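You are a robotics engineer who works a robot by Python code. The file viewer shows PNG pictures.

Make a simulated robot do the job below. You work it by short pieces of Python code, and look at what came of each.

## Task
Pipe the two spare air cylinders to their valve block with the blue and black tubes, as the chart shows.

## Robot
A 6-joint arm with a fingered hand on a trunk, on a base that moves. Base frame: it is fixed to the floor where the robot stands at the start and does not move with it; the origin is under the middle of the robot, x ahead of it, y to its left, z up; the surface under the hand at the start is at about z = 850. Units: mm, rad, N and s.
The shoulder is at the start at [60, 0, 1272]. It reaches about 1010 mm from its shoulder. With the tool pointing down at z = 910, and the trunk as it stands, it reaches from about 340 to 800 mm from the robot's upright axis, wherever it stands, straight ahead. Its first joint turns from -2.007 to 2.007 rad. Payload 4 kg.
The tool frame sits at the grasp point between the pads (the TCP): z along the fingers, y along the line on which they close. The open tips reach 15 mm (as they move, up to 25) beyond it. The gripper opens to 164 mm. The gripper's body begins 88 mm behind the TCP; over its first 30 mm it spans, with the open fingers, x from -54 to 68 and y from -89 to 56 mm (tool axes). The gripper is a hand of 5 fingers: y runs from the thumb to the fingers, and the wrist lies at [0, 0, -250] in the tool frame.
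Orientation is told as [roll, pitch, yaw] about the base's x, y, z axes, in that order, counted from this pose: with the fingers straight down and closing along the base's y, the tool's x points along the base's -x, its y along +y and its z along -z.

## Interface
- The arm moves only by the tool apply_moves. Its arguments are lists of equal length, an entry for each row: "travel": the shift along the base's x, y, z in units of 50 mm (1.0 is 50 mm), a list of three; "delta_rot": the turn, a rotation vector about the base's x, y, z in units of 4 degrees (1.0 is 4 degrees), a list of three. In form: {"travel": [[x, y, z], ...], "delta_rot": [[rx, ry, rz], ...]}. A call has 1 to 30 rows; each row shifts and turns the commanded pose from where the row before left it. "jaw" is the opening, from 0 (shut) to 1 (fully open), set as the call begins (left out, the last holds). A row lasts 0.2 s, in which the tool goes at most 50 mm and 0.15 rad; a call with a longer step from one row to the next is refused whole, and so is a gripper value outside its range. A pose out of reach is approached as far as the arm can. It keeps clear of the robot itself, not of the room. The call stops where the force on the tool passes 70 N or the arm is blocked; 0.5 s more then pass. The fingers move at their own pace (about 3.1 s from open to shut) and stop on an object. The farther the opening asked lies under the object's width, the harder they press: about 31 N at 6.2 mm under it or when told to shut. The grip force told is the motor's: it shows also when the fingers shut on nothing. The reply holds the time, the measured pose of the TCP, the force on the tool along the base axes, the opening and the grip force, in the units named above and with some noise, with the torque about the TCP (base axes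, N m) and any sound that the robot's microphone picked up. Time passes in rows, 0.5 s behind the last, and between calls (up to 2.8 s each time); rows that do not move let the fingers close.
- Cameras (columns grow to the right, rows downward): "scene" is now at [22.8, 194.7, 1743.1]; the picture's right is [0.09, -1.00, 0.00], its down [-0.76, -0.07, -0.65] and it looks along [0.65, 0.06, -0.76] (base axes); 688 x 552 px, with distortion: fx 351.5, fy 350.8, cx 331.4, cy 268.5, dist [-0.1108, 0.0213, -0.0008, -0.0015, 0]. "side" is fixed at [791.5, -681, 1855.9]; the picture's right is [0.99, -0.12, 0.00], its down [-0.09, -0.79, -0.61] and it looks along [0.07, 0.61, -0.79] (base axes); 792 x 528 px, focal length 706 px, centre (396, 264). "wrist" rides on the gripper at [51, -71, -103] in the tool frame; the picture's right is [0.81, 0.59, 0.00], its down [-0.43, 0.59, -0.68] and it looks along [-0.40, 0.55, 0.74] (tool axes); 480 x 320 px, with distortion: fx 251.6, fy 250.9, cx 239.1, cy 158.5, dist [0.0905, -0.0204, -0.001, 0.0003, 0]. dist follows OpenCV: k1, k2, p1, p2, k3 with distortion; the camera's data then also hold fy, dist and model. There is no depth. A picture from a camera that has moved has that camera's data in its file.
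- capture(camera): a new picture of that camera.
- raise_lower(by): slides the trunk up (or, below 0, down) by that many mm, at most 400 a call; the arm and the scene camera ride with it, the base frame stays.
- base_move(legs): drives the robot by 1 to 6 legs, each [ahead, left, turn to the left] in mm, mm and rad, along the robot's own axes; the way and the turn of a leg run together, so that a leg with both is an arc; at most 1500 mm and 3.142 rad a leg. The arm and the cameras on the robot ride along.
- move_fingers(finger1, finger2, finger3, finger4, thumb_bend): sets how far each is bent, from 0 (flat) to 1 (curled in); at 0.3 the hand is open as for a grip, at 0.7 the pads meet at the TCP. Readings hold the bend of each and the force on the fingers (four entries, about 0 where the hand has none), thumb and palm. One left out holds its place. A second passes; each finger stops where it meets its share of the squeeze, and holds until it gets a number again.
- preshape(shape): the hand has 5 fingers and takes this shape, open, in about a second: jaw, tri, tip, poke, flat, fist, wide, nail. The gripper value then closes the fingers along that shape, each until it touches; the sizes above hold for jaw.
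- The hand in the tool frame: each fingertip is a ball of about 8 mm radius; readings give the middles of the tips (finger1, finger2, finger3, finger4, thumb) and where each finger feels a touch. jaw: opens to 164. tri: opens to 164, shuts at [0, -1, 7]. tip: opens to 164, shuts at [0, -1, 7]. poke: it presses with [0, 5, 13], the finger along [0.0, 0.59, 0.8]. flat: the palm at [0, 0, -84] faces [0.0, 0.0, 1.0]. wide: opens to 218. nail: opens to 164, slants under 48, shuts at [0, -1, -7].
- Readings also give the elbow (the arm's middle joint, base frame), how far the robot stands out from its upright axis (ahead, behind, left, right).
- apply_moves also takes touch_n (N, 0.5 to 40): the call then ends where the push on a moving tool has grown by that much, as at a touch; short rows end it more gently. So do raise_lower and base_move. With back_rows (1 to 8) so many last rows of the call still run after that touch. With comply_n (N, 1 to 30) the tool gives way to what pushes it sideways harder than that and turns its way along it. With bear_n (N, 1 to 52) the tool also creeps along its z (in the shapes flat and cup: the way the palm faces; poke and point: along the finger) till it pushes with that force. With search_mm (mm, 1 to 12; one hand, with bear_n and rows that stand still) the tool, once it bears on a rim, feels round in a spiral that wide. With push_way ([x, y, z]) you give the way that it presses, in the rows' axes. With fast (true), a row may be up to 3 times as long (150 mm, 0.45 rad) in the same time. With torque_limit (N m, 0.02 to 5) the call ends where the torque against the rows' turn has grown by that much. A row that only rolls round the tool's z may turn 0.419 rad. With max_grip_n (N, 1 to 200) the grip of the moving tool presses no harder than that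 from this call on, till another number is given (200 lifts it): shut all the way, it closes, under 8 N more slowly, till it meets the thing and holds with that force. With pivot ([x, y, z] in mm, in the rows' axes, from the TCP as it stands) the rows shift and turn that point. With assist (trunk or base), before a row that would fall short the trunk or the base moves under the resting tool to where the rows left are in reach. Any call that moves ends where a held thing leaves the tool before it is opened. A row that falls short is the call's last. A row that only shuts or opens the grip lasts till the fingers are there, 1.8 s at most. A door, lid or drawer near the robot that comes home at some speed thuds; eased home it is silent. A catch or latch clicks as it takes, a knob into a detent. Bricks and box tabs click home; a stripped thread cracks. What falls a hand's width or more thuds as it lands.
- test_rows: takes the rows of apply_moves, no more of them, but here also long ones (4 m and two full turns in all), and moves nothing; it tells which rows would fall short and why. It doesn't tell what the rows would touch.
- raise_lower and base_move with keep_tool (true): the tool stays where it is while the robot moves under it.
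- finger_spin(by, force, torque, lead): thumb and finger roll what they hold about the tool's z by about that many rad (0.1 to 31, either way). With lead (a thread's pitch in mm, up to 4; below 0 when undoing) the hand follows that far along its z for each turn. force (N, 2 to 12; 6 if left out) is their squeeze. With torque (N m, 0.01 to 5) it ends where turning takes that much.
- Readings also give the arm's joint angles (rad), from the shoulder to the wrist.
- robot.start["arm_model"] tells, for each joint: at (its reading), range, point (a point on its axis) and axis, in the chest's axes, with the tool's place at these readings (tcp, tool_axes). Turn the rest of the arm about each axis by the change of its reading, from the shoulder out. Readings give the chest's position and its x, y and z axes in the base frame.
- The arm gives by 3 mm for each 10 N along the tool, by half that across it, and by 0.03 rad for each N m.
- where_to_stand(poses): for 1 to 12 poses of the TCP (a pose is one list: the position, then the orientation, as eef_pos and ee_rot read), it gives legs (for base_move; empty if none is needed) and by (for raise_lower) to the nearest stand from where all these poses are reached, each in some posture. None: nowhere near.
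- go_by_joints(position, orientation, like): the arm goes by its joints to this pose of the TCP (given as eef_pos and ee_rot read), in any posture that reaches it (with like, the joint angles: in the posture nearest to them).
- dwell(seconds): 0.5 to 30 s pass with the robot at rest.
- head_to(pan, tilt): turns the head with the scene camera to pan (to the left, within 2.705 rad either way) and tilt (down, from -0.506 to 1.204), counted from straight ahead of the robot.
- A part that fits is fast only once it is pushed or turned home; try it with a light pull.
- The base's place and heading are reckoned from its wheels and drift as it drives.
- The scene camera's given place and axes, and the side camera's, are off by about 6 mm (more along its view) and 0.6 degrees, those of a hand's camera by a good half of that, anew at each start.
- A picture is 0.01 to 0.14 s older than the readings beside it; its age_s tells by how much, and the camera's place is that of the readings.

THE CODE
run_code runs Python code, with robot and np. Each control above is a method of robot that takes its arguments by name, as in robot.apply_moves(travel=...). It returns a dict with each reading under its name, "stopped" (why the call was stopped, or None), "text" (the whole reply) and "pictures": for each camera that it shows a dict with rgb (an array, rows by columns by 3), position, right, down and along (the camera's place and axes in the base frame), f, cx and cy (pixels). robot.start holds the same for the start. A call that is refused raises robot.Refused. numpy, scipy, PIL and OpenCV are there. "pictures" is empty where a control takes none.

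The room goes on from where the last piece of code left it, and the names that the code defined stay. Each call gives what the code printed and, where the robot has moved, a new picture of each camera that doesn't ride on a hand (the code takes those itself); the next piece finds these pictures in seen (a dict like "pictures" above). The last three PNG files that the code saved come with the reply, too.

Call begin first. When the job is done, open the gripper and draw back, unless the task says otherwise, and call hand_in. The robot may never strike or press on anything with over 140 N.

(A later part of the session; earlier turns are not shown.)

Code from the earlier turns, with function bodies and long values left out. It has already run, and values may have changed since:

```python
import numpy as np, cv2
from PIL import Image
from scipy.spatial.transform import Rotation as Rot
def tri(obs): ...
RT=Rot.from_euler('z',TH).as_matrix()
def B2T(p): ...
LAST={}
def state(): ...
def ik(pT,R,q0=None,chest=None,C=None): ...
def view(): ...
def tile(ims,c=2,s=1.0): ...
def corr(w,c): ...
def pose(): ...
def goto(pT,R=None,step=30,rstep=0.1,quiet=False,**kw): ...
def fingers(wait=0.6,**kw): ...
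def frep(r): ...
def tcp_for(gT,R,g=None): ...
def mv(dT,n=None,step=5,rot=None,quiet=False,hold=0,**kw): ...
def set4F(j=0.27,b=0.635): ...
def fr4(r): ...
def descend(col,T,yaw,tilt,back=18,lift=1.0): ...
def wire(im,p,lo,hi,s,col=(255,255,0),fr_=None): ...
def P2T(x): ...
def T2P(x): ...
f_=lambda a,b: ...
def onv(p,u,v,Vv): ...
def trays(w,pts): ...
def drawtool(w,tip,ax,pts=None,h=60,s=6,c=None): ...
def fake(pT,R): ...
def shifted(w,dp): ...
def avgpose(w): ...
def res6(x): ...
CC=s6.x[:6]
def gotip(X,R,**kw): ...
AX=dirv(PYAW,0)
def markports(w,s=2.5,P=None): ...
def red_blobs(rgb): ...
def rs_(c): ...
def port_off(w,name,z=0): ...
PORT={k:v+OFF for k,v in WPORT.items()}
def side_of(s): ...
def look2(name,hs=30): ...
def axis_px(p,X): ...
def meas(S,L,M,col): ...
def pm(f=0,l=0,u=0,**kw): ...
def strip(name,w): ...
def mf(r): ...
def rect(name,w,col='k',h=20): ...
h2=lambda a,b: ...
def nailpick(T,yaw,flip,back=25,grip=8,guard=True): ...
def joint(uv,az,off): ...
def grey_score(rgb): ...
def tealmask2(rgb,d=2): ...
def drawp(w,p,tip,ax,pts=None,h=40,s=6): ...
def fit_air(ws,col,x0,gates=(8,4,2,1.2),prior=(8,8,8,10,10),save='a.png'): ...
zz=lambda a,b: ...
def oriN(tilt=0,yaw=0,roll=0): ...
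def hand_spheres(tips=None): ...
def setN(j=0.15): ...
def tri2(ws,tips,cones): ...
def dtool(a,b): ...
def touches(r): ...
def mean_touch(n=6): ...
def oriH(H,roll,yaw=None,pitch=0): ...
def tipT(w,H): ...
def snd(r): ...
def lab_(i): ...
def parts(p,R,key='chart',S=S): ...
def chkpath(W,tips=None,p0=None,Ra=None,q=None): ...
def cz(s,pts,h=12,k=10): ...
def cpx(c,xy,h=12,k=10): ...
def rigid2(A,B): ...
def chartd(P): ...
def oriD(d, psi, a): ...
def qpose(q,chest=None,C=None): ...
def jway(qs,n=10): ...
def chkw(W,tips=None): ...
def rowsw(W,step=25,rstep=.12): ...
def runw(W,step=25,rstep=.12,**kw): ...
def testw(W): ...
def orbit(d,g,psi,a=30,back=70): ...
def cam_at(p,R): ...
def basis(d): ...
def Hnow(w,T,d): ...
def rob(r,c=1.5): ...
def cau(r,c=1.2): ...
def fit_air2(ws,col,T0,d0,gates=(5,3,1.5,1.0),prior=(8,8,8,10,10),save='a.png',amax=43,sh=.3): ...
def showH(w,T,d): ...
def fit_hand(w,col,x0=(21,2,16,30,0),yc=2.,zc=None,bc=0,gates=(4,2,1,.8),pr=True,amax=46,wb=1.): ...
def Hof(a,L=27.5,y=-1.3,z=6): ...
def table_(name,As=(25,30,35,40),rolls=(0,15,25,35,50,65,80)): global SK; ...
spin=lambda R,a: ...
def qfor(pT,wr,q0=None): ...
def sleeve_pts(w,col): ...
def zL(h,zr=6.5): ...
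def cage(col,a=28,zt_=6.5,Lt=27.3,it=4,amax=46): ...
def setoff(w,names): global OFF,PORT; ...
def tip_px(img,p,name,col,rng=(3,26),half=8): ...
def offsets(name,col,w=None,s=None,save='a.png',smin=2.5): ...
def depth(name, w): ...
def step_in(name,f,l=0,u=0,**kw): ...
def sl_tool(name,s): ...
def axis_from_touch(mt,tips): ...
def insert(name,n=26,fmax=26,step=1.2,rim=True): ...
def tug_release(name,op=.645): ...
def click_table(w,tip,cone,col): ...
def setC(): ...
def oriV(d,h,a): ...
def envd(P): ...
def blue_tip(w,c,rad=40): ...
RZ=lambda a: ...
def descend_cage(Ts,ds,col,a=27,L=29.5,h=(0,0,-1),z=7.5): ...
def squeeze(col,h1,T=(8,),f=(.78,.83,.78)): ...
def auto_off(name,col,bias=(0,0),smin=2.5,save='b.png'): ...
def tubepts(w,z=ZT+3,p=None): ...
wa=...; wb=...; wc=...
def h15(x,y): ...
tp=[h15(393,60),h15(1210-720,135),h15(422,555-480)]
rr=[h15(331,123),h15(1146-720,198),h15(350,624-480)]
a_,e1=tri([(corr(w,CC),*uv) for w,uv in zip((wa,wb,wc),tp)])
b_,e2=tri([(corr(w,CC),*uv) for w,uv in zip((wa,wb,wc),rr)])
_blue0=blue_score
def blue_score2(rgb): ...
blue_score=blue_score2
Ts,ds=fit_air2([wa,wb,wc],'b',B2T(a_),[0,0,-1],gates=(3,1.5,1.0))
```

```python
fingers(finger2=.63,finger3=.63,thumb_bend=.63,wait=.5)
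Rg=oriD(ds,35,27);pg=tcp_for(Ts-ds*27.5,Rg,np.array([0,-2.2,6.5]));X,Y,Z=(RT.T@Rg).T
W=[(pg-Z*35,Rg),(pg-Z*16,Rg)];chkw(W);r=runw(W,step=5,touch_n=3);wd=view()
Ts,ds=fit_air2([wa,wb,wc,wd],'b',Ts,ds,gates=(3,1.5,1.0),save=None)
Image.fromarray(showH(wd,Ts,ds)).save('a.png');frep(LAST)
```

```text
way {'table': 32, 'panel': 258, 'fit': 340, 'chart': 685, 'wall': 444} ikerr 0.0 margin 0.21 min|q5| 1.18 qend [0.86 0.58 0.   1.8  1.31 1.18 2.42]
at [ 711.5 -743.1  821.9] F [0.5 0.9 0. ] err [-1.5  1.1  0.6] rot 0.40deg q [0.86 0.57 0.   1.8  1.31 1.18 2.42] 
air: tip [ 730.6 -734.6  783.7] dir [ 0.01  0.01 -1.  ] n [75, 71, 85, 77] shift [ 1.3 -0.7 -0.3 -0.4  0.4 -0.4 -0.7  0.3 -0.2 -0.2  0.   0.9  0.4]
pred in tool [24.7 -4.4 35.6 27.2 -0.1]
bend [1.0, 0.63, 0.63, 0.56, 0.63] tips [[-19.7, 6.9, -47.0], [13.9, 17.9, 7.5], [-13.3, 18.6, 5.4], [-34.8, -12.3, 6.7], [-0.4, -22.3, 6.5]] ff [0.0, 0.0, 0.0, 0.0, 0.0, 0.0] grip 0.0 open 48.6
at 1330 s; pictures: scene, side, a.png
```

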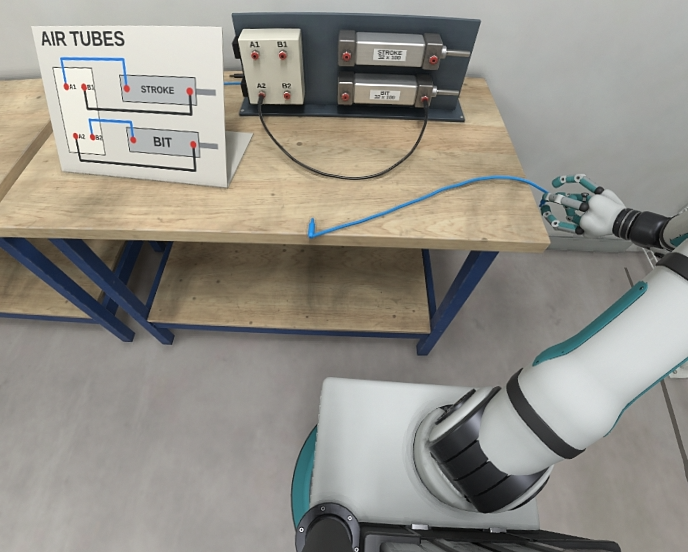

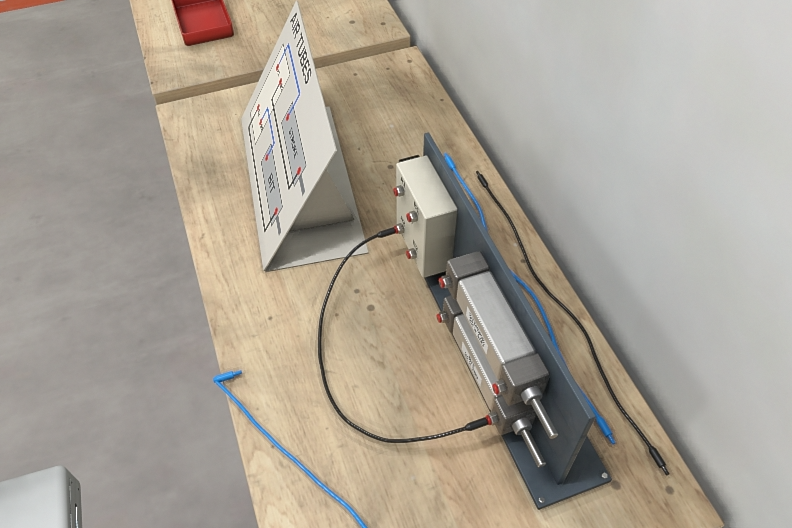

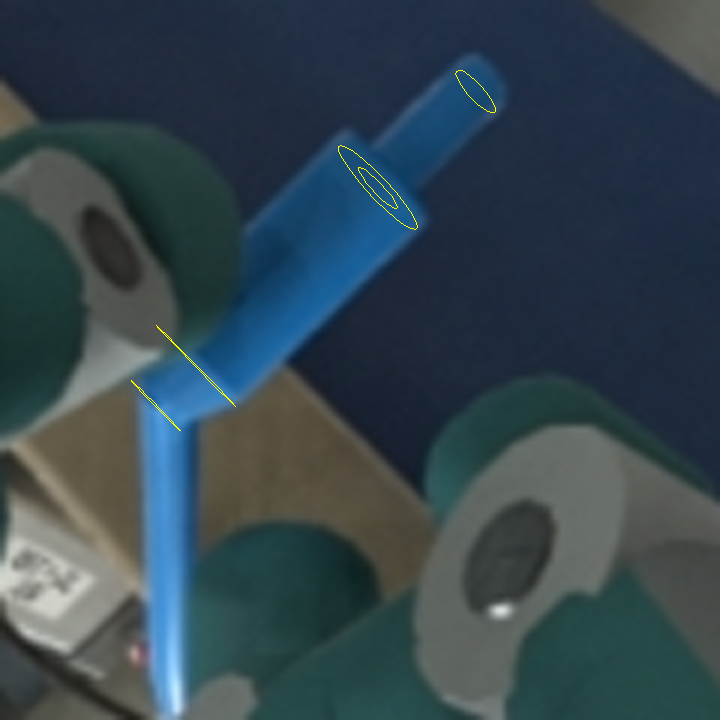

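```python
r=mv(-Y*3,quiet=True);r=mv(Z*15.5,step=3,touch_n=3,hold=2)
ok,h1=cage('b',a=27,zt_=6.5,Lt=27.5);print(ok,h1)
```

```text
at [ 725.1 -735.7  814.1] F [-0.2 -1.4  0.9] q [0.83 0.6  0.   1.79 1.32 1.16 2.42] 
in hand: tip [26.9 -1.4 20.2] a 23.3 b 0.6 axis at x=0 [ 0.  -1.7  8.6] len 29.3 n 157 dil 0.04
  z 8.6 L 30.2 [[7.9, 10.0, 5.4], [-7.5, 11.4, 7.5], [0.0, -14.0, 5.9]] [0.0, 0.0, 0.2]
in hand: tip [25.2 -0.9 20.5] a 23.2 b 0.8 axis at x=0 [ 0.  -1.3  9.7] len 27.4 n 154 dil -0.20
  z 9.7 L 28.6 [[8.4, 11.9, 6.6], [-7.9, 12.0, 7.4], [0.5, -14.4, 6.1]] [0.0, 0.0, 0.1]
in hand: tip [24.2 -0.9 21.1] a 29.6 b 0.4 axis at x=0 [-0.  -1.1  7.4] len 27.8 n 143 dil -0.06
  z 7.4 L 28.3 [[8.7, 12.1, 6.5], [-8.1, 11.6, 6.6], [0.4, -13.8, 5.7]] [0.1, 0.2, 0.2]
True [24.19 -0.93 21.11 29.58  0.37]
at 1345 s; pictures: scene, side, a.png
```

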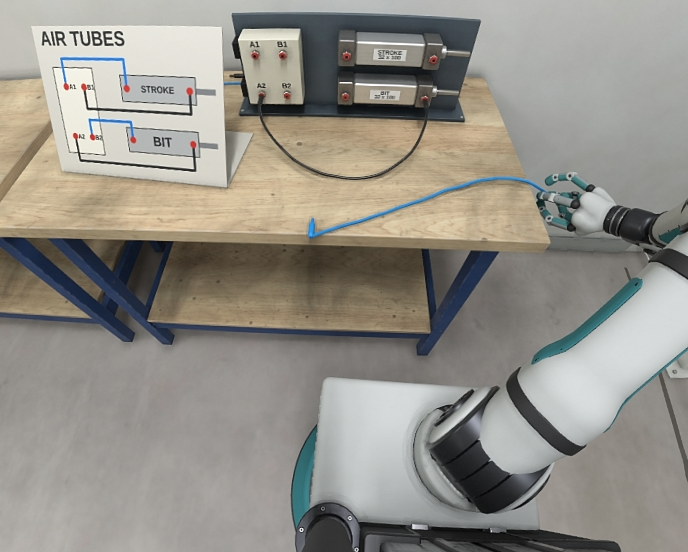

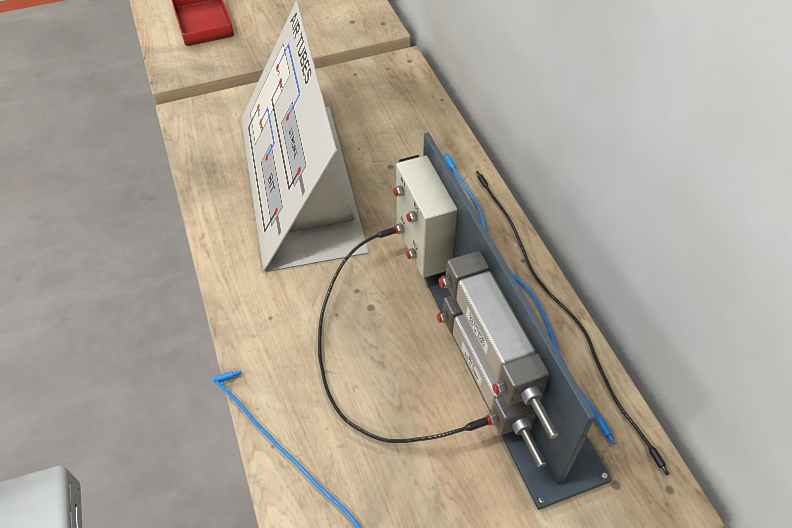

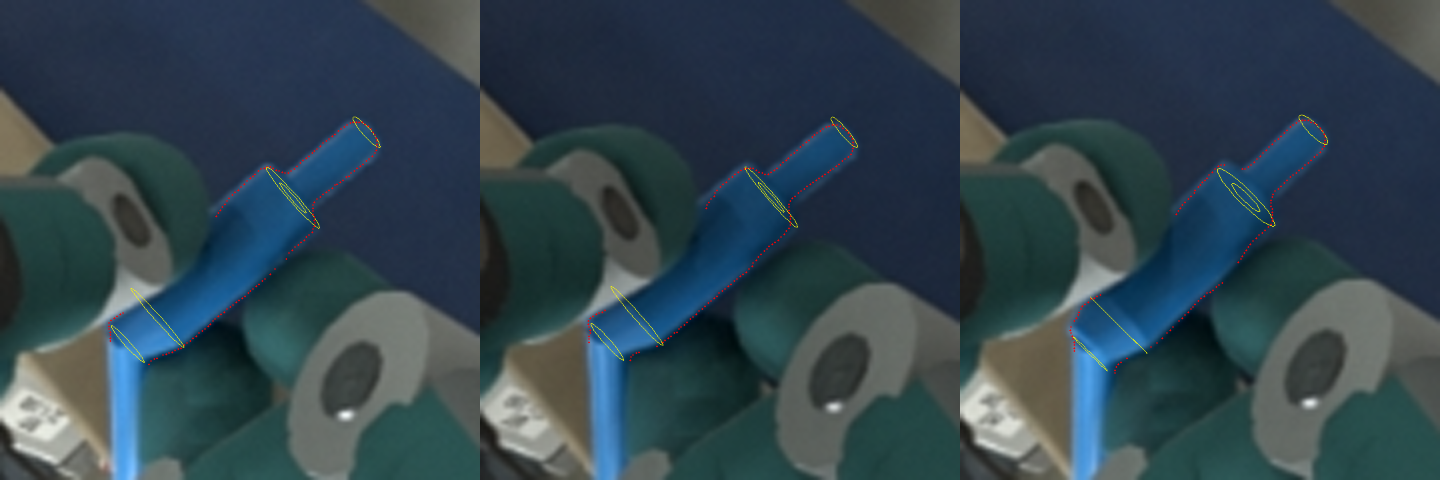

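```python
fingers(finger2=.65,finger3=.65,thumb_bend=.645,wait=.5)
R=pose()[1];ax=dtool(*h1[3:]);perp=np.array([-ax[2],0,ax[0]]);r=mv(B2T(R@(perp*1.0+ax*.6)),quiet=True,hold=4,max_grip_n=10)
ok,h1=cage('b',a=28,zt_=6.3,Lt=27.5,it=1);print(ok,h1)
```

```text
in hand: tip [24.5 -1.3 20. ] a 28.3 b 0.4 axis at x=0 [ 0.  -1.5  6.7] len 27.8 n 141 dil -0.38
  z 6.7 L 28.0 [[8.7, 11.9, 6.7], [-8.1, 11.6, 7.4], [0.3, -14.6, 7.8]] [0.1, 0.0, 0.3]
True [24.51 -1.29 19.96 28.32  0.35]
at 1351 s; pictures: scene, side, a.png
```

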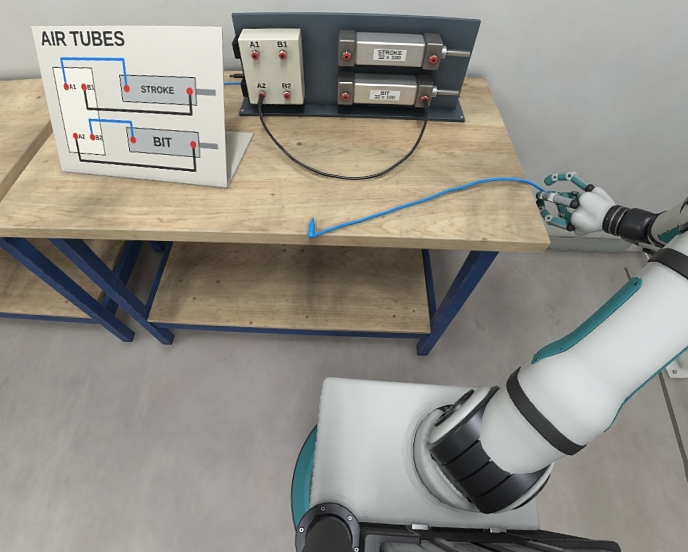

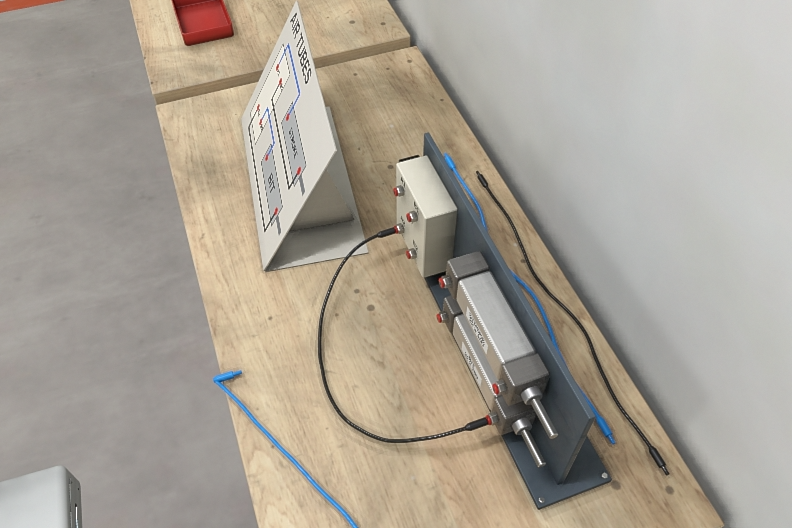

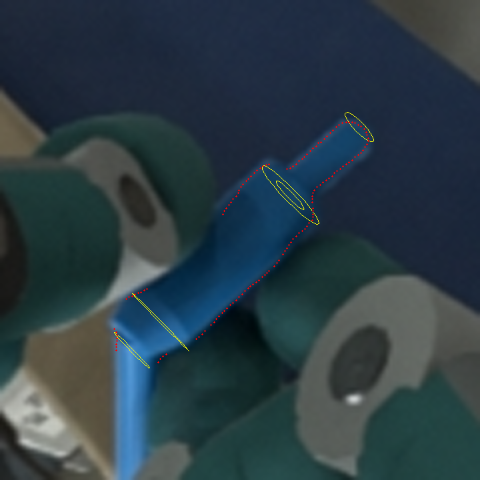

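```python
def plan_carry(H,name,roll,back=22,mid=((690,-620,985),(740,-420,990)),q0=None):
    p,R=pose();Rp=oriH(H,roll);pe=tcp_for(PORT[name]-AX*back,Rp,H[:3])
    return p,R,Rp,pe
H=Hof(33,L=28);p,R,Rp,pe=plan_carry(H,'BC',25)
qe,e=ik(pe,Rp,[-.25,.35,0,1.65,.45,.4,1.65]);print(qe.round(2),e)
q1,e=ik(p+[-10,-15,110],R);print(q1.round(2),e)
q2=qfor([700,-560,985],(.5,1.0,2.3),q1);q3=qfor([750,-350,975],(.35,.7,1.85),q1)
W=[(p+[-10,-15,110],R)]+jway([q1,q2,q3,qe])
for pp,RR in W: print(pp.round(0),'tipdir',B2T(RR@dtool(33,0)).round(2),'y',B2T(RR[:,1]).round(2))
chkw(W)
```

```text
[-0.23  0.35  0.    1.63  0.49  0.55  1.55] 1.7457740416365535e-13
[0.85 0.44 0.   1.73 1.23 1.23 2.64] 1.9037979805189876e-13
[ 720. -749.  922.] tipdir [ 0.09  0.07 -0.99] y [-0.57  0.82  0.01]
[ 721. -668.  935.] tipdir [ 0.1  -0.24 -0.96] y [-0.78  0.58 -0.23]
[ 712. -607.  955.] tipdir [ 0.25 -0.51 -0.82] y [-0.89  0.22 -0.41]
[ 700. -560.  985.] tipdir [ 0.49 -0.64 -0.59] y [-0.85 -0.19 -0.49]
[ 735. -462.  977.] tipdir [ 0.78 -0.5  -0.37] y [-0.62 -0.59 -0.51]
[ 750. -350.  975.] tipdir [ 0.97 -0.2  -0.14] y [-0.24 -0.86 -0.44]
[ 798. -303.  955.] tipdir [ 0.99 -0.07 -0.07] y [-0.1  -0.89 -0.44]
[ 840. -253.  928.] tipdir [ 1.    0.04 -0.  ] y [ 0.04 -0.91 -0.42]
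way {'table': 33, 'panel': 47, 'fit': 53, 'chart': 197, 'wall': 328} ikerr 0.0 margin 0.18 min|q5| 0.55 qend [-0.23  0.35  0.    1.63  0.49  0.55  1.55]
at 1351 s; pictures: none, as the robot has not moved
```

```python
H,yc=squeeze('b',h1,T=(5,))
```

```text
open 45.0 grip 7.1 tips [[7.2, 10.3, 4.9], [-6.9, 11.2, 6.8], [0.1, -10.3, 6.7]] ff [0.0, 3.0, 4.1, 0.1, 6.0, 0.0] F [-0.6 -1.3  0.2] ['touch: [-, [3.8, 6.2, 9.0], [-5.3, 6.1, 7.0], -, [-0.3, -5.9, 7.4]]']
in hand: tip [19.3  1.4 28. ] a 43.8 b 2.8 axis at x=0 [0.  0.1 9.5] len 26.7 n 92 dil -0.14
touch axis [[2.1, 2.4, 12.9], [-3.3, 1.3, 5.5], [-2.1, -0.7, 8.4]] z at x=0 [10.8  8.7 10.4]
in hand: tip [19.1  1.6 28.4] a 44.4 b 3.2 axis at x=0 [0.  0.1 9.6] len 26.8 n 94 dil -0.13
open 45.0 grip 6.7 tips [[7.2, 10.3, 4.9], [-6.9, 11.2, 6.8], [0.1, -10.3, 6.7]] ff [0.0, 3.1, 4.1, 0.0, 6.1, 0.0] F [ 0.1 -0.4 -0.1] ['touch: [-, [4.5, 5.9, 9.3], [-5.2, 5.6, 5.8], -, [-1.2, -5.5, 7.6]]']
at 1363 s; pictures: scene, side, a.png
```

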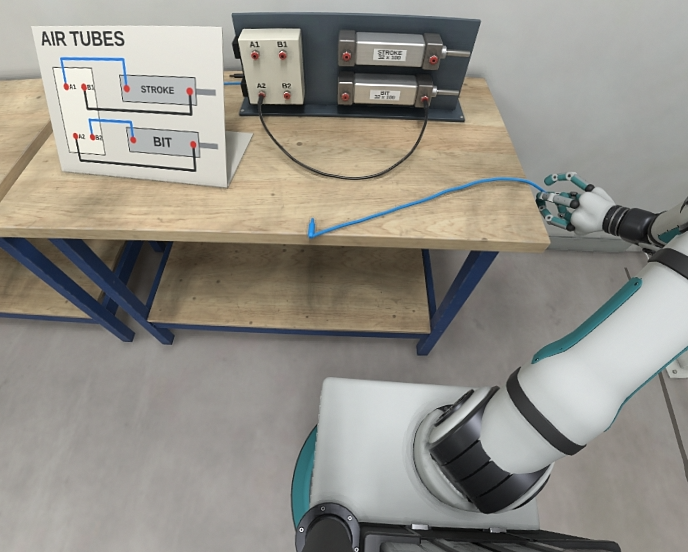

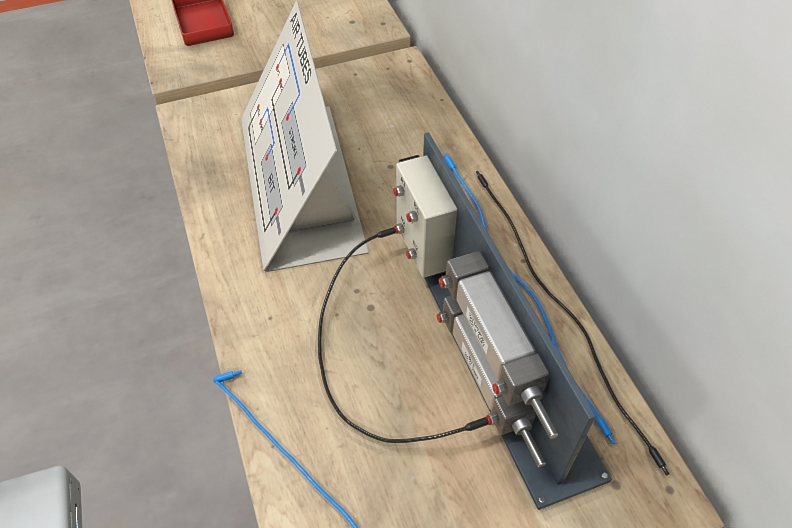

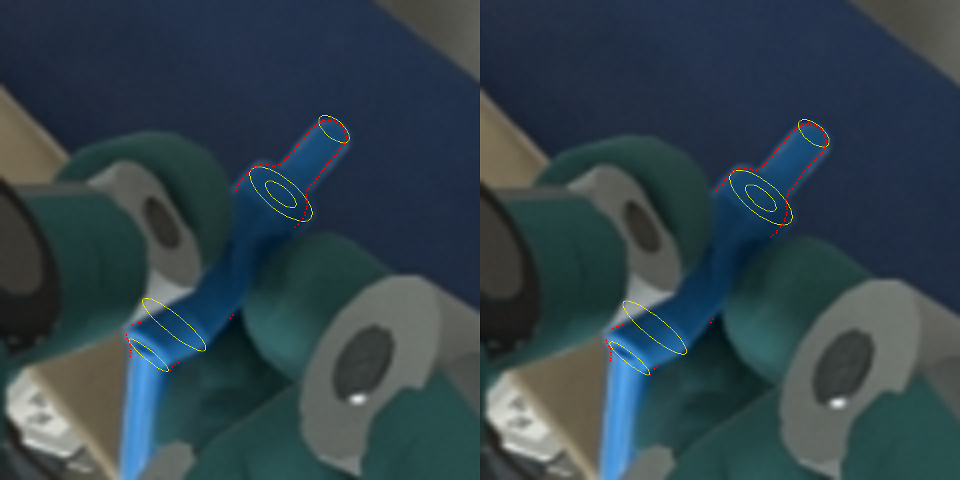

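```python
fingers(finger2=.645,finger3=.645,thumb_bend=.64,wait=1.5)
p,R=pose();gp=p+B2T(R@np.array([0,-2,6.5]));R2=R@Rot.from_euler('y',-5,degrees=True).as_matrix()
print(B2T(R[:,2]),B2T(R2[:,2]))
r=goto(tcp_for(gp,R2,np.array([0,-1.5,5.8])),R2,step=1,rstep=.02)
ok,h1=cage('b',a=22,zt_=5.6,Lt=27.5,it=3);print(ok,h1)
```

```text
[ 0.73  0.52 -0.45] [ 0.76  0.54 -0.37]
at [ 729.8 -734.4  809.5] F [ 1.3  0.2 -1. ] err [-0.5 -0.2 -1.5] rot 0.22deg q [0.84 0.65 0.   1.78 1.4  1.22 2.34] 
in hand: tip [26.2 -1.9 14.3] a 13.5 b 0.1 axis at x=0 [ 0.  -1.9  8. ] len 27.0 n 148 dil -0.40
  z 8.0 L 27.3 [[9.1, 12.0, 5.8], [-7.9, 10.7, 7.3], [0.7, -15.1, 7.2]] [0.0, 0.0, 0.2]
in hand: tip [24.1 -0.7 24.1] a 25.7 b 0.4 axis at x=0 [ 0.  -0.9 12.5] len 26.7 n 148 dil 0.04
  z 12.5 L 29.3 [[9.6, 11.8, 6.9], [-8.6, 12.4, 7.1], [-0.1, -13.6, 7.6]] [0.1, 0.0, 0.2]
in hand: tip [24.8 -0.8 14.9] a 23.3 b 0.1 axis at x=0 [ 0.  -0.9  4.2] len 27.0 n 85 dil -0.67
  z 4.2 L 26.1 [[8.9, 12.2, 6.7], [-8.1, 12.3, 6.3], [0.7, -14.0, 6.3]] [0.1, 0.0, 0.0]
False [24.79 -0.85 14.9  23.32  0.07]
at 1382 s; pictures: scene, side, a.png
```

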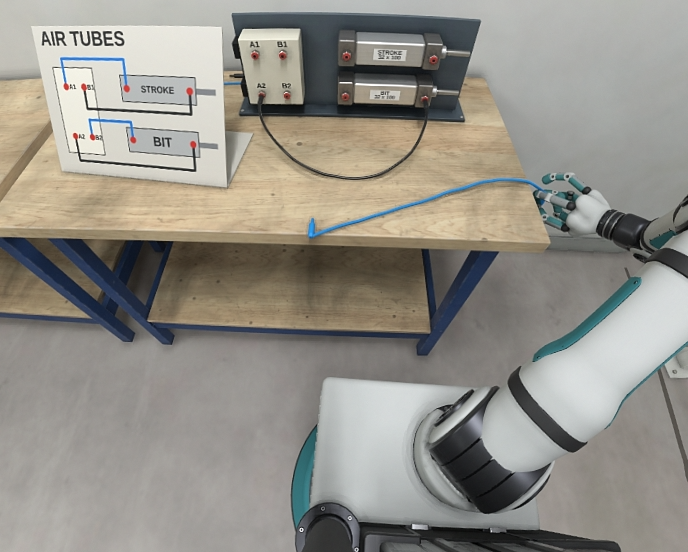

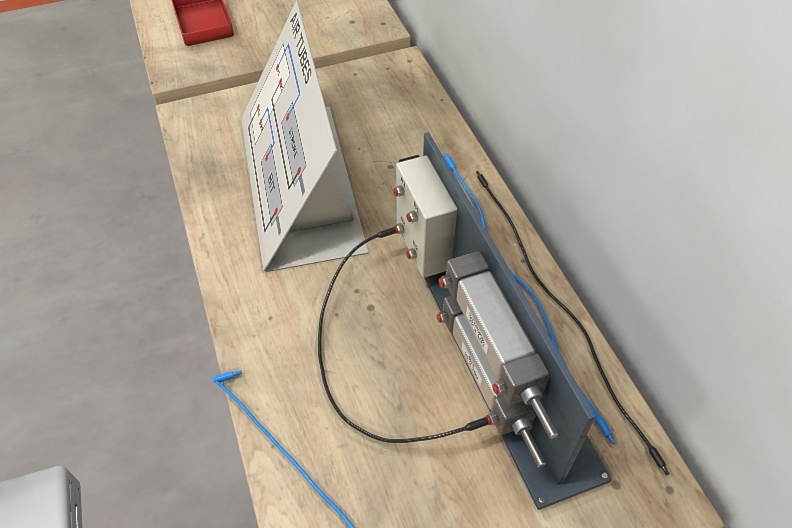

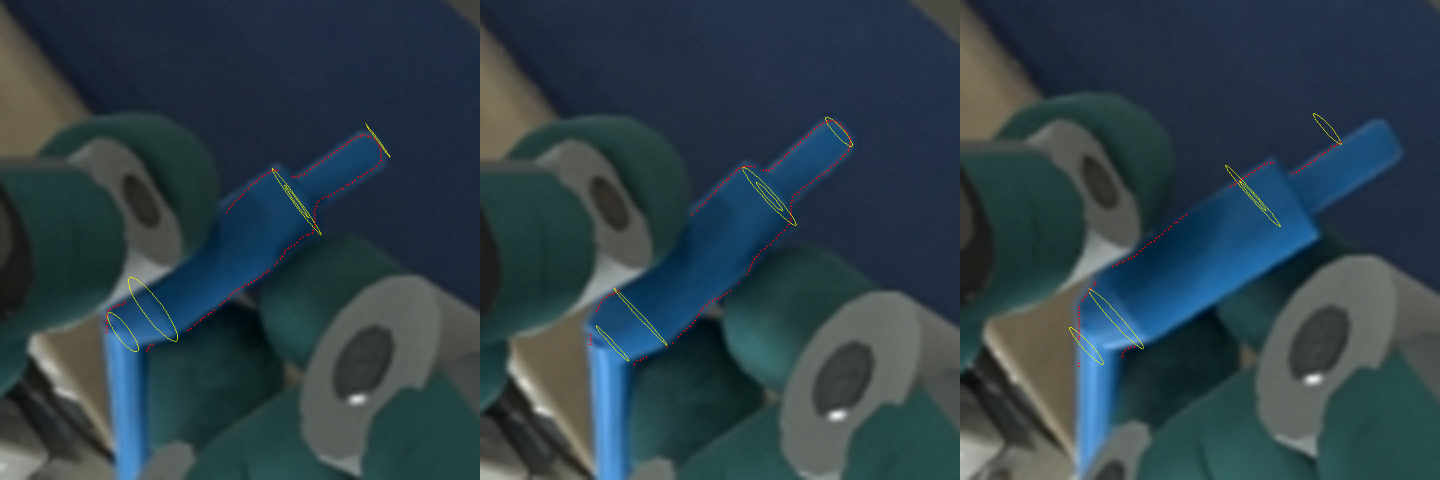

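```python
fingers(finger2=.62,finger3=.62,thumb_bend=.62,wait=1.5)
ims=[];ws=[]
for i in range(3):
    w=view();ws.append(w);ims.append(cv2.resize(showH(w,Ts,ds),(480,480)))
tile(ims,3).save('a.png');print(pose()[0]);frep(LAST)
```

```text
pred in tool [25.  -1.8  2.2 22.2 -0. ]
pred in tool [25.  -1.8  2.2 22.2 -0. ]
pred in tool [25.  -1.8  2.2 22.2 -0. ]
[ 735.49 -729.17  807.77]
bend [1.0, 0.62, 0.62, 0.56, 0.63] tips [[-19.7, 6.9, -47.0], [13.6, 20.3, 7.3], [-15.6, 20.1, 8.0], [-34.8, -12.3, 6.7], [0.3, -23.7, 7.2]] ff [0.0, 0.0, 0.0, 0.0, 0.0, 0.1] grip 0.0 open 50.3
at 1387 s; pictures: scene, side, a.png
```

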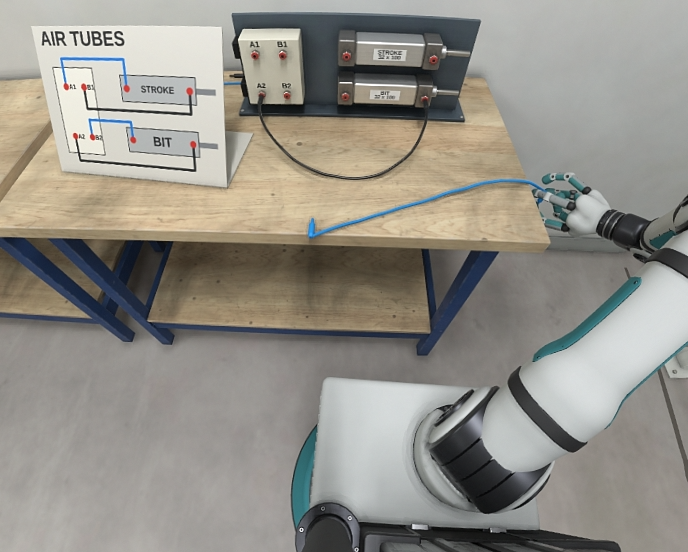

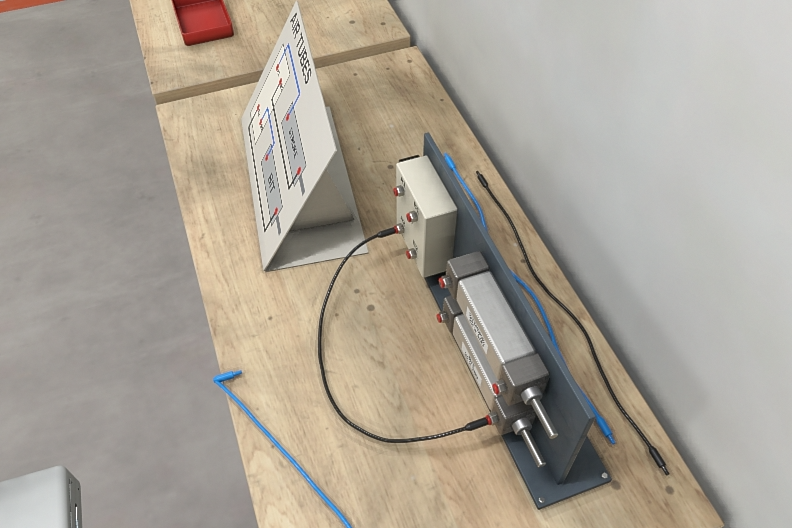

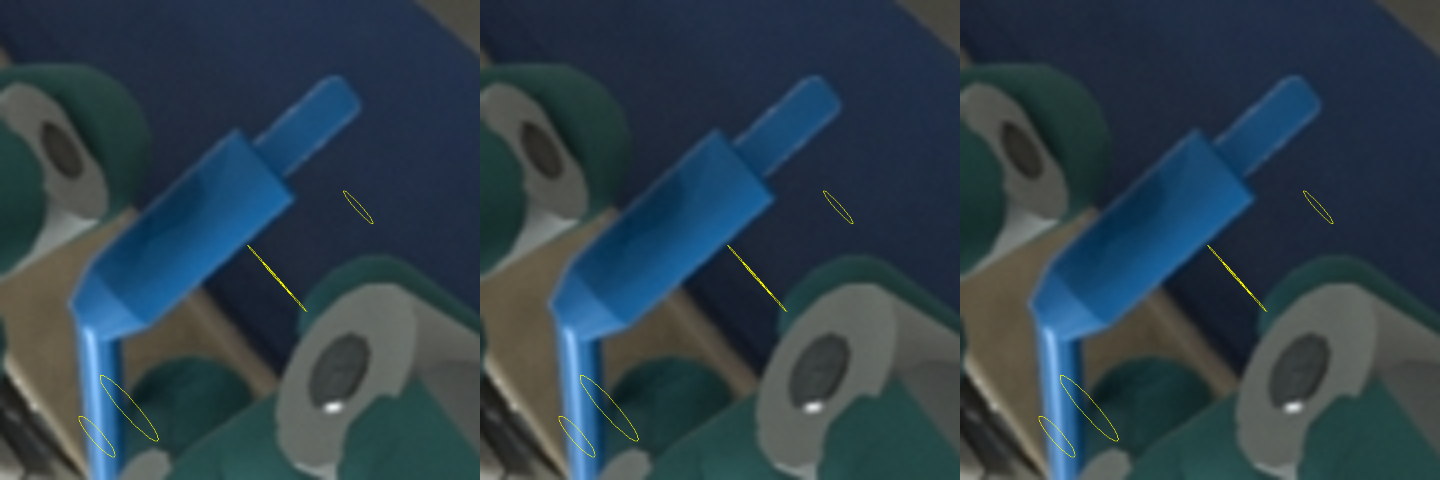

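```python
p,R=pose();X,Y,Z=(RT.T@R).T
r=goto(p-Z*22-Y*2,R,step=4,quiet=True);wa=view()
r=goto(p-Z*40-Y*55-X*10,R,step=12,quiet=True);wb=view()
r=goto(p-Z*25+X*25,R,step=12,quiet=True);wc=view()
Ts2,ds2=fit_air2([wa,wb,wc],'b',Ts+Z*13-Y*2,ds,gates=(8,5,3,1.5,1.0))
```

```text
air: tip [ 744.9 -733.   775.2] dir [ 0.01  0.01 -1.  ] n [78, 45, 31] shift [ 0.4 -0.2 -0.4 -0.6  0.3  0.   0.2 -0.1  0.4  0.2]
at 1393 s; pictures: scene, side, a.png
```

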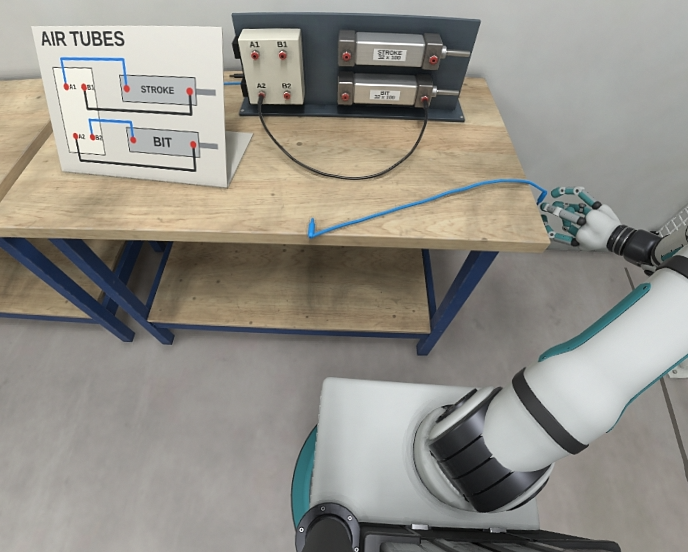

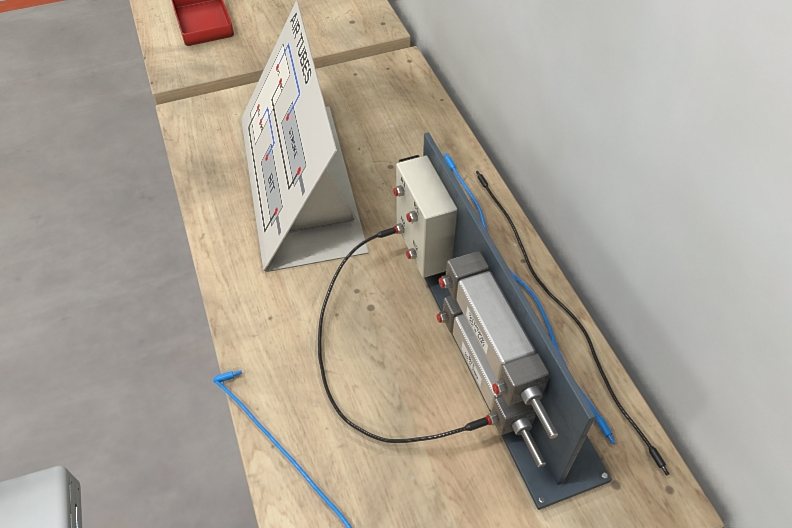

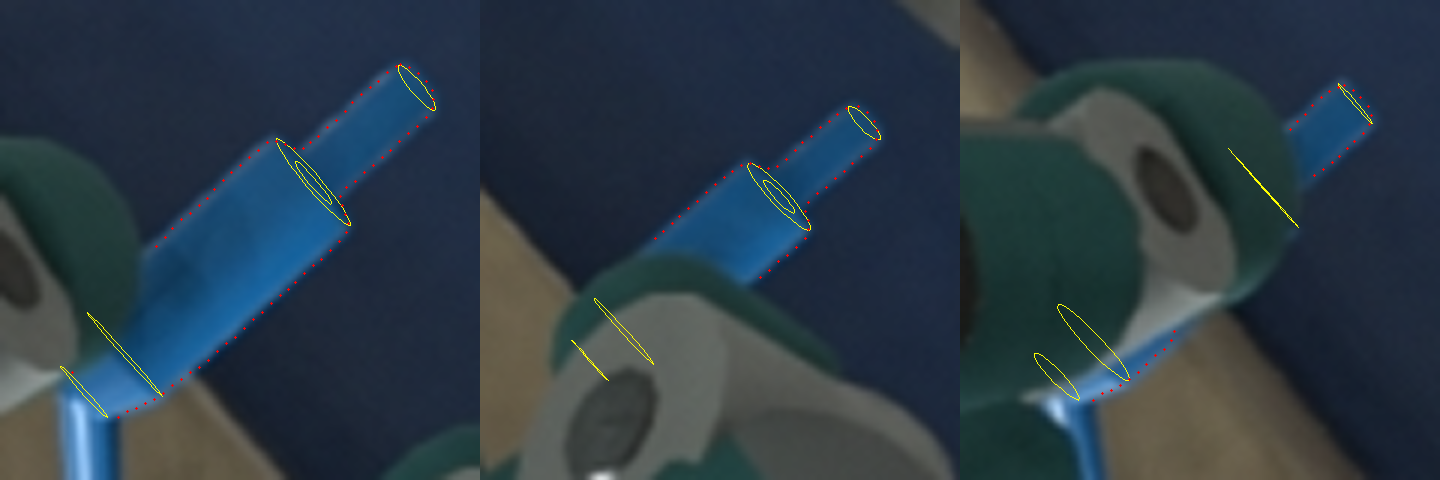

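```python
Ts,ds=Ts2,ds2
def goexact(p,R,it=2,tol=.35,**kw):
    r=goto(p,R,quiet=True,**kw)
    for i in range(it):
        state();e=p-pose()[0]
        if np.linalg.norm(e)<tol: break
        r=mv(e,quiet=True,hold=3)
    state();print('at',pose()[0].round(1),'err',(pose()[0]-p).round(1));return r
Rg=oriD(ds,35,23);pg=tcp_for(Ts-ds*27.5,Rg,np.array([0,-.8,5.8]));X,Y,Z=(RT.T@Rg).T
r=goto(pg-Z*18,Rg,step=6,quiet=True);r=goexact(pg,Rg,step=3)
ims=[]
def hv(h,yc=None):
    w=view();t=np.array(LAST['fingertips']);h,im=fit_hand(w,'b',x0=h,yc=(t[1,1]+t[2,1])/4+t[4,1]/2 if yc is None else yc,gates=(6,3,1.5,.8));print('    ',t[[1,2,4]].tolist(),[LAST['finger forces'][j] for j in(1,2,4)]);return h,cv2.resize(im,(480,480))
h=Hnow(view(),Ts,ds);print(h.round(1));h,im=hv(h,h[1]);ims.append(im)
for b in (.655,.67):
    fingers(finger2=b,finger3=b,thumb_bend=b+.005,wait=1);h,im=hv(h,-.8);ims.append(im)
tile(ims,3).save('a.png')
```

```text
at [ 737.  -736.7  803.2] err [-2.8 -1.  -1.7]
[22.8 -1.4 18.5 22.8  0.4]
in hand: tip [25.3 -1.7 16.2] a 21.7 b -0.4 axis at x=0 [ 0.  -1.5  6.2] len 27.2 n 195 dil 0.21
     [[13.6, 20.3, 7.3], [-13.9, 19.5, 6.2], [0.3, -23.7, 7.2]] [0.0, 0.1, 0.1]
in hand: tip [24.8 -1.2 17.1] a 22.9 b -0.2 axis at x=0 [ 0.  -1.1  6.6] len 27.0 n 197 dil 0.18
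     [[10.4, 14.9, 6.7], [-11.5, 14.9, 7.4], [-0.1, -17.3, 6.7]] [0.0, 0.1, 0.1]
in hand: tip [24.9 -1.4 18.7] a 21.2 b -0.9 axis at x=0 [ 0.  -0.9  9. ] len 26.8 n 135 dil 0.03
     [[8.2, 11.7, 7.1], [-8.4, 11.9, 7.0], [0.2, -14.8, 6.5]] [0.0, 0.2, 0.1]
at 1405 s; pictures: scene, side, a.png
```

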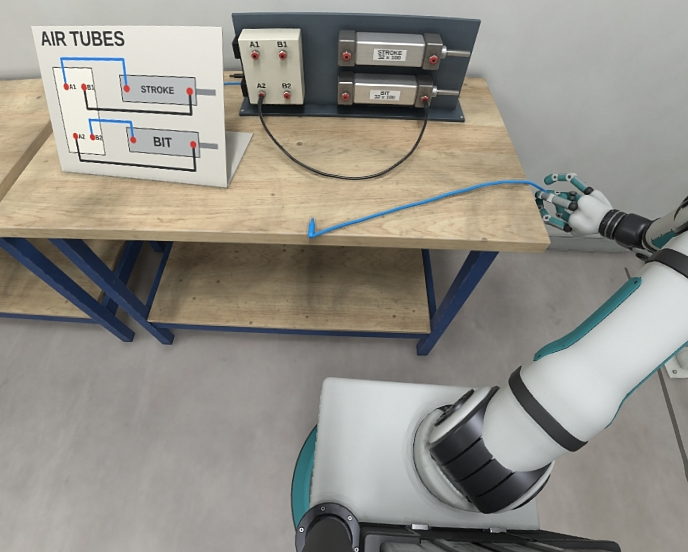

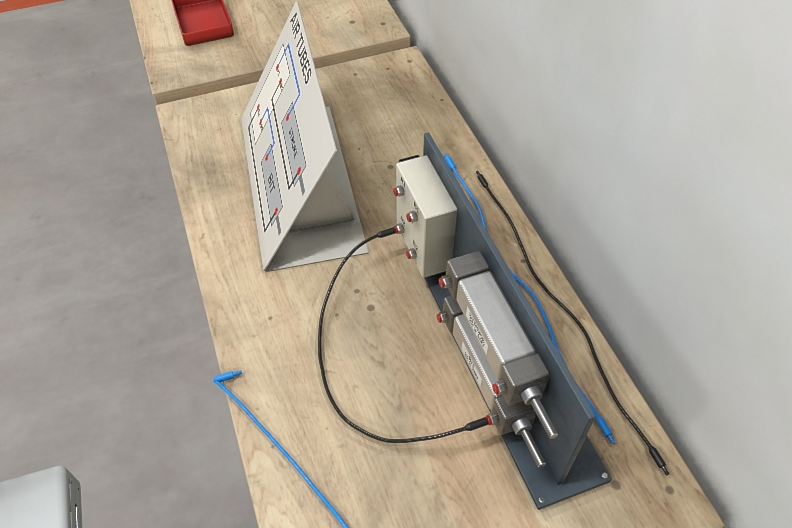

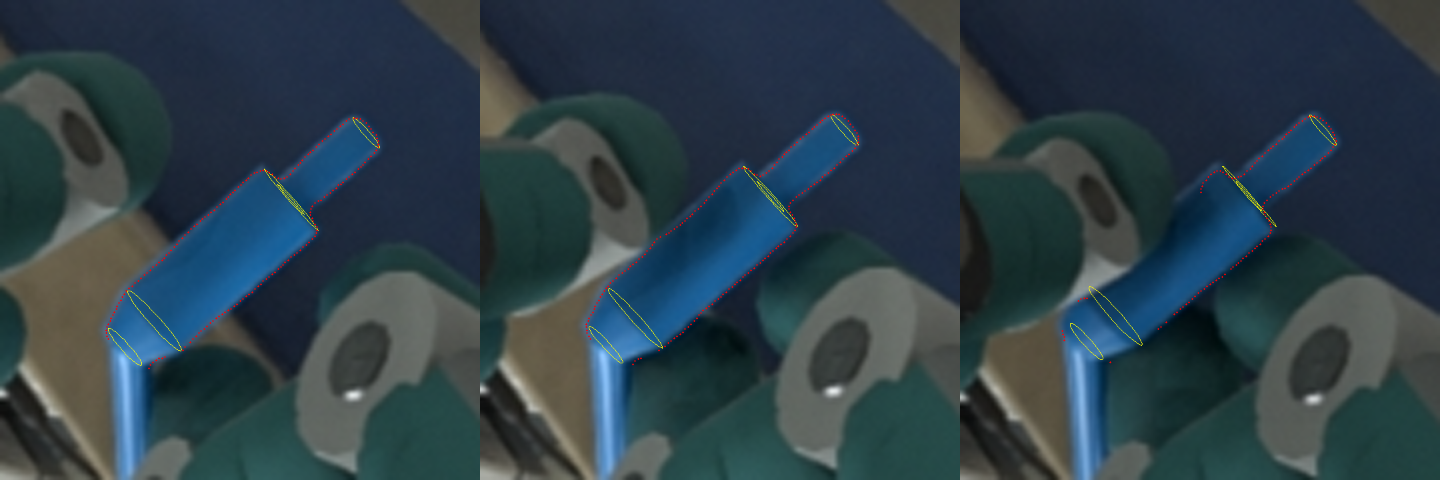

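```python
ims=[]
fingers(finger2=.65,finger3=.65,thumb_bend=.65,wait=1);h,im=hv(h,-.8);ims.append(im)
p0=pose()[0];r=mv(Y*1.5+Z*3,hold=4,quiet=True);state();print((RT.T@Rg).T@(pose()[0]-p0));h,im=hv(h,-.8);ims.append(im)
for b in (.665,.675):
    fingers(finger2=b,finger3=b,thumb_bend=b+.008,wait=1);h,im=hv(h,-.8);ims.append(im)
tile(ims,4,.75).save('a.png')
```

```text
in hand: tip [23.4 -1.1 21.2] a 23.2 b 0.2 axis at x=0 [ 0.  -1.2 11.2] len 25.4 n 195 dil 0.17
     [[9.6, 15.0, 5.6], [-10.3, 13.8, 7.0], [-0.2, -19.2, 7.0]] [0.1, 0.0, 0.0]
[-2.8   0.82  3.54]
in hand: tip [22.7 -0.9 21.1] a 23.8 b 0.5 axis at x=0 [ 0.  -1.1 11. ] len 24.8 n 178 dil 0.31
     [[9.6, 15.0, 5.6], [-10.3, 13.8, 7.0], [-0.2, -19.2, 7.0]] [0.0, 0.0, 0.0]
in hand: tip [24.6 -0.6 16.3] a 21.7 b 0.4 axis at x=0 [ 0.  -0.8  6.5] len 26.5 n 152 dil -0.13
     [[10.0, 12.9, 6.5], [-8.6, 12.6, 7.4], [0.9, -15.4, 7.3]] [0.0, 0.0, 0.0]
in hand: tip [19.9 -1.3 21.7] a 40.1 b -0.6 axis at x=0 [ 0.  -1.1  4.9] len 26.0 n 132 dil -0.16
     [[7.8, 12.0, 6.6], [-9.3, 12.2, 7.1], [0.3, -11.4, 6.4]] [1.7, 0.8, 2.7]
at 1414 s; pictures: scene, side, a.png
```

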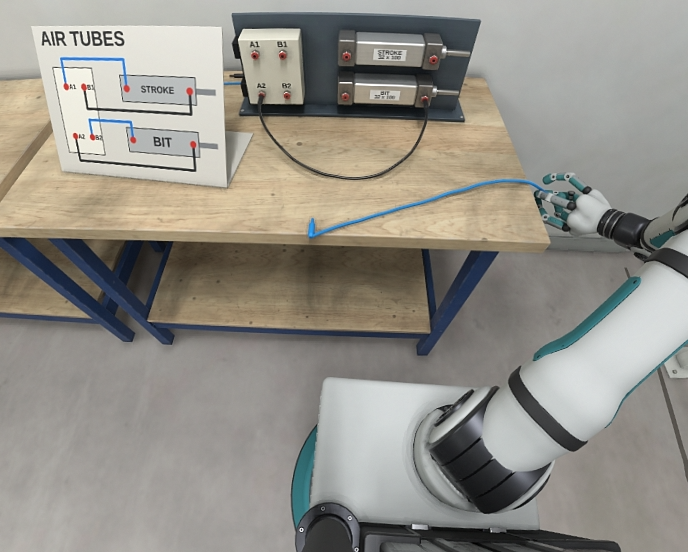

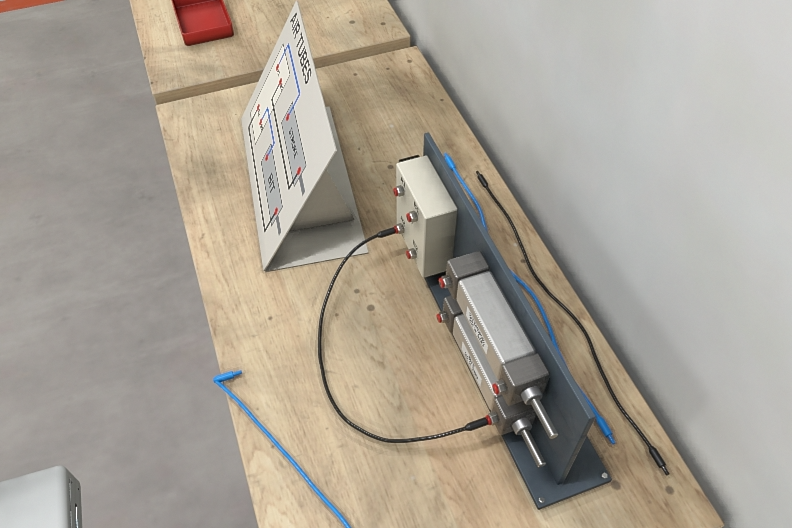

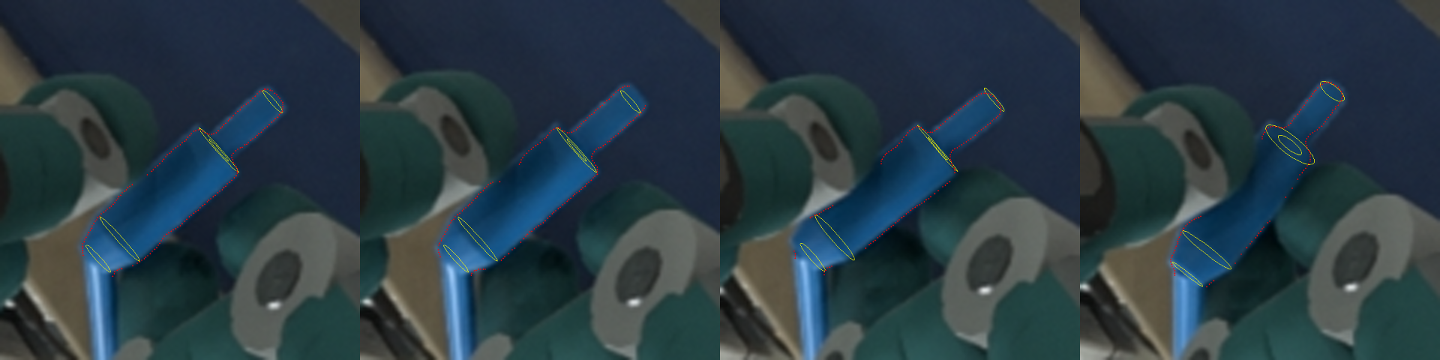

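```python
H,yc=squeeze('b',h,T=(5,))
```

```text
open 44.8 grip 5.7 tips [[7.8, 12.0, 6.6], [-8.4, 11.0, 6.3], [-0.4, -12.2, 5.7]] ff [0.0, 3.3, 3.0, 0.0, 5.7, 0.0] F [ 0.6 -0.1  0.5] ['touch: [-, [5.7, 6.6, 8.4], [-4.8, 6.0, 4.2], -, [-0.1, -4.5, 6.3]]']
in hand: tip [19.1 -0.4 23.3] a 40.4 b -1.5 axis at x=0 [0.  0.3 7. ] len 25.1 n 119 dil -0.02
touch axis [[4.7, 1.5, 11.1], [-1.6, 2.1, 2.2], [0.3, 0.3, 6.4]] z at x=0 [7.  3.6 6.2]
in hand: tip [19.1 -0.4 23.1] a 40.3 b -1.7 axis at x=0 [0.  0.3 6.9] len 25.0 n 124 dil -0.20
open 44.8 grip 6.1 tips [[7.8, 12.0, 6.6], [-8.4, 11.0, 6.3], [-0.4, -12.2, 5.7]] ff [0.1, 3.3, 3.0, 0.1, 5.8, 0.0] F [-0.3  0.3 -0.6] ['touch: [-, [6.9, 6.3, 9.1], [-4.9, 6.1, 4.5], -, [-0.5, -4.3, 5.1]]']
at 1427 s; pictures: scene, side, a.png
```

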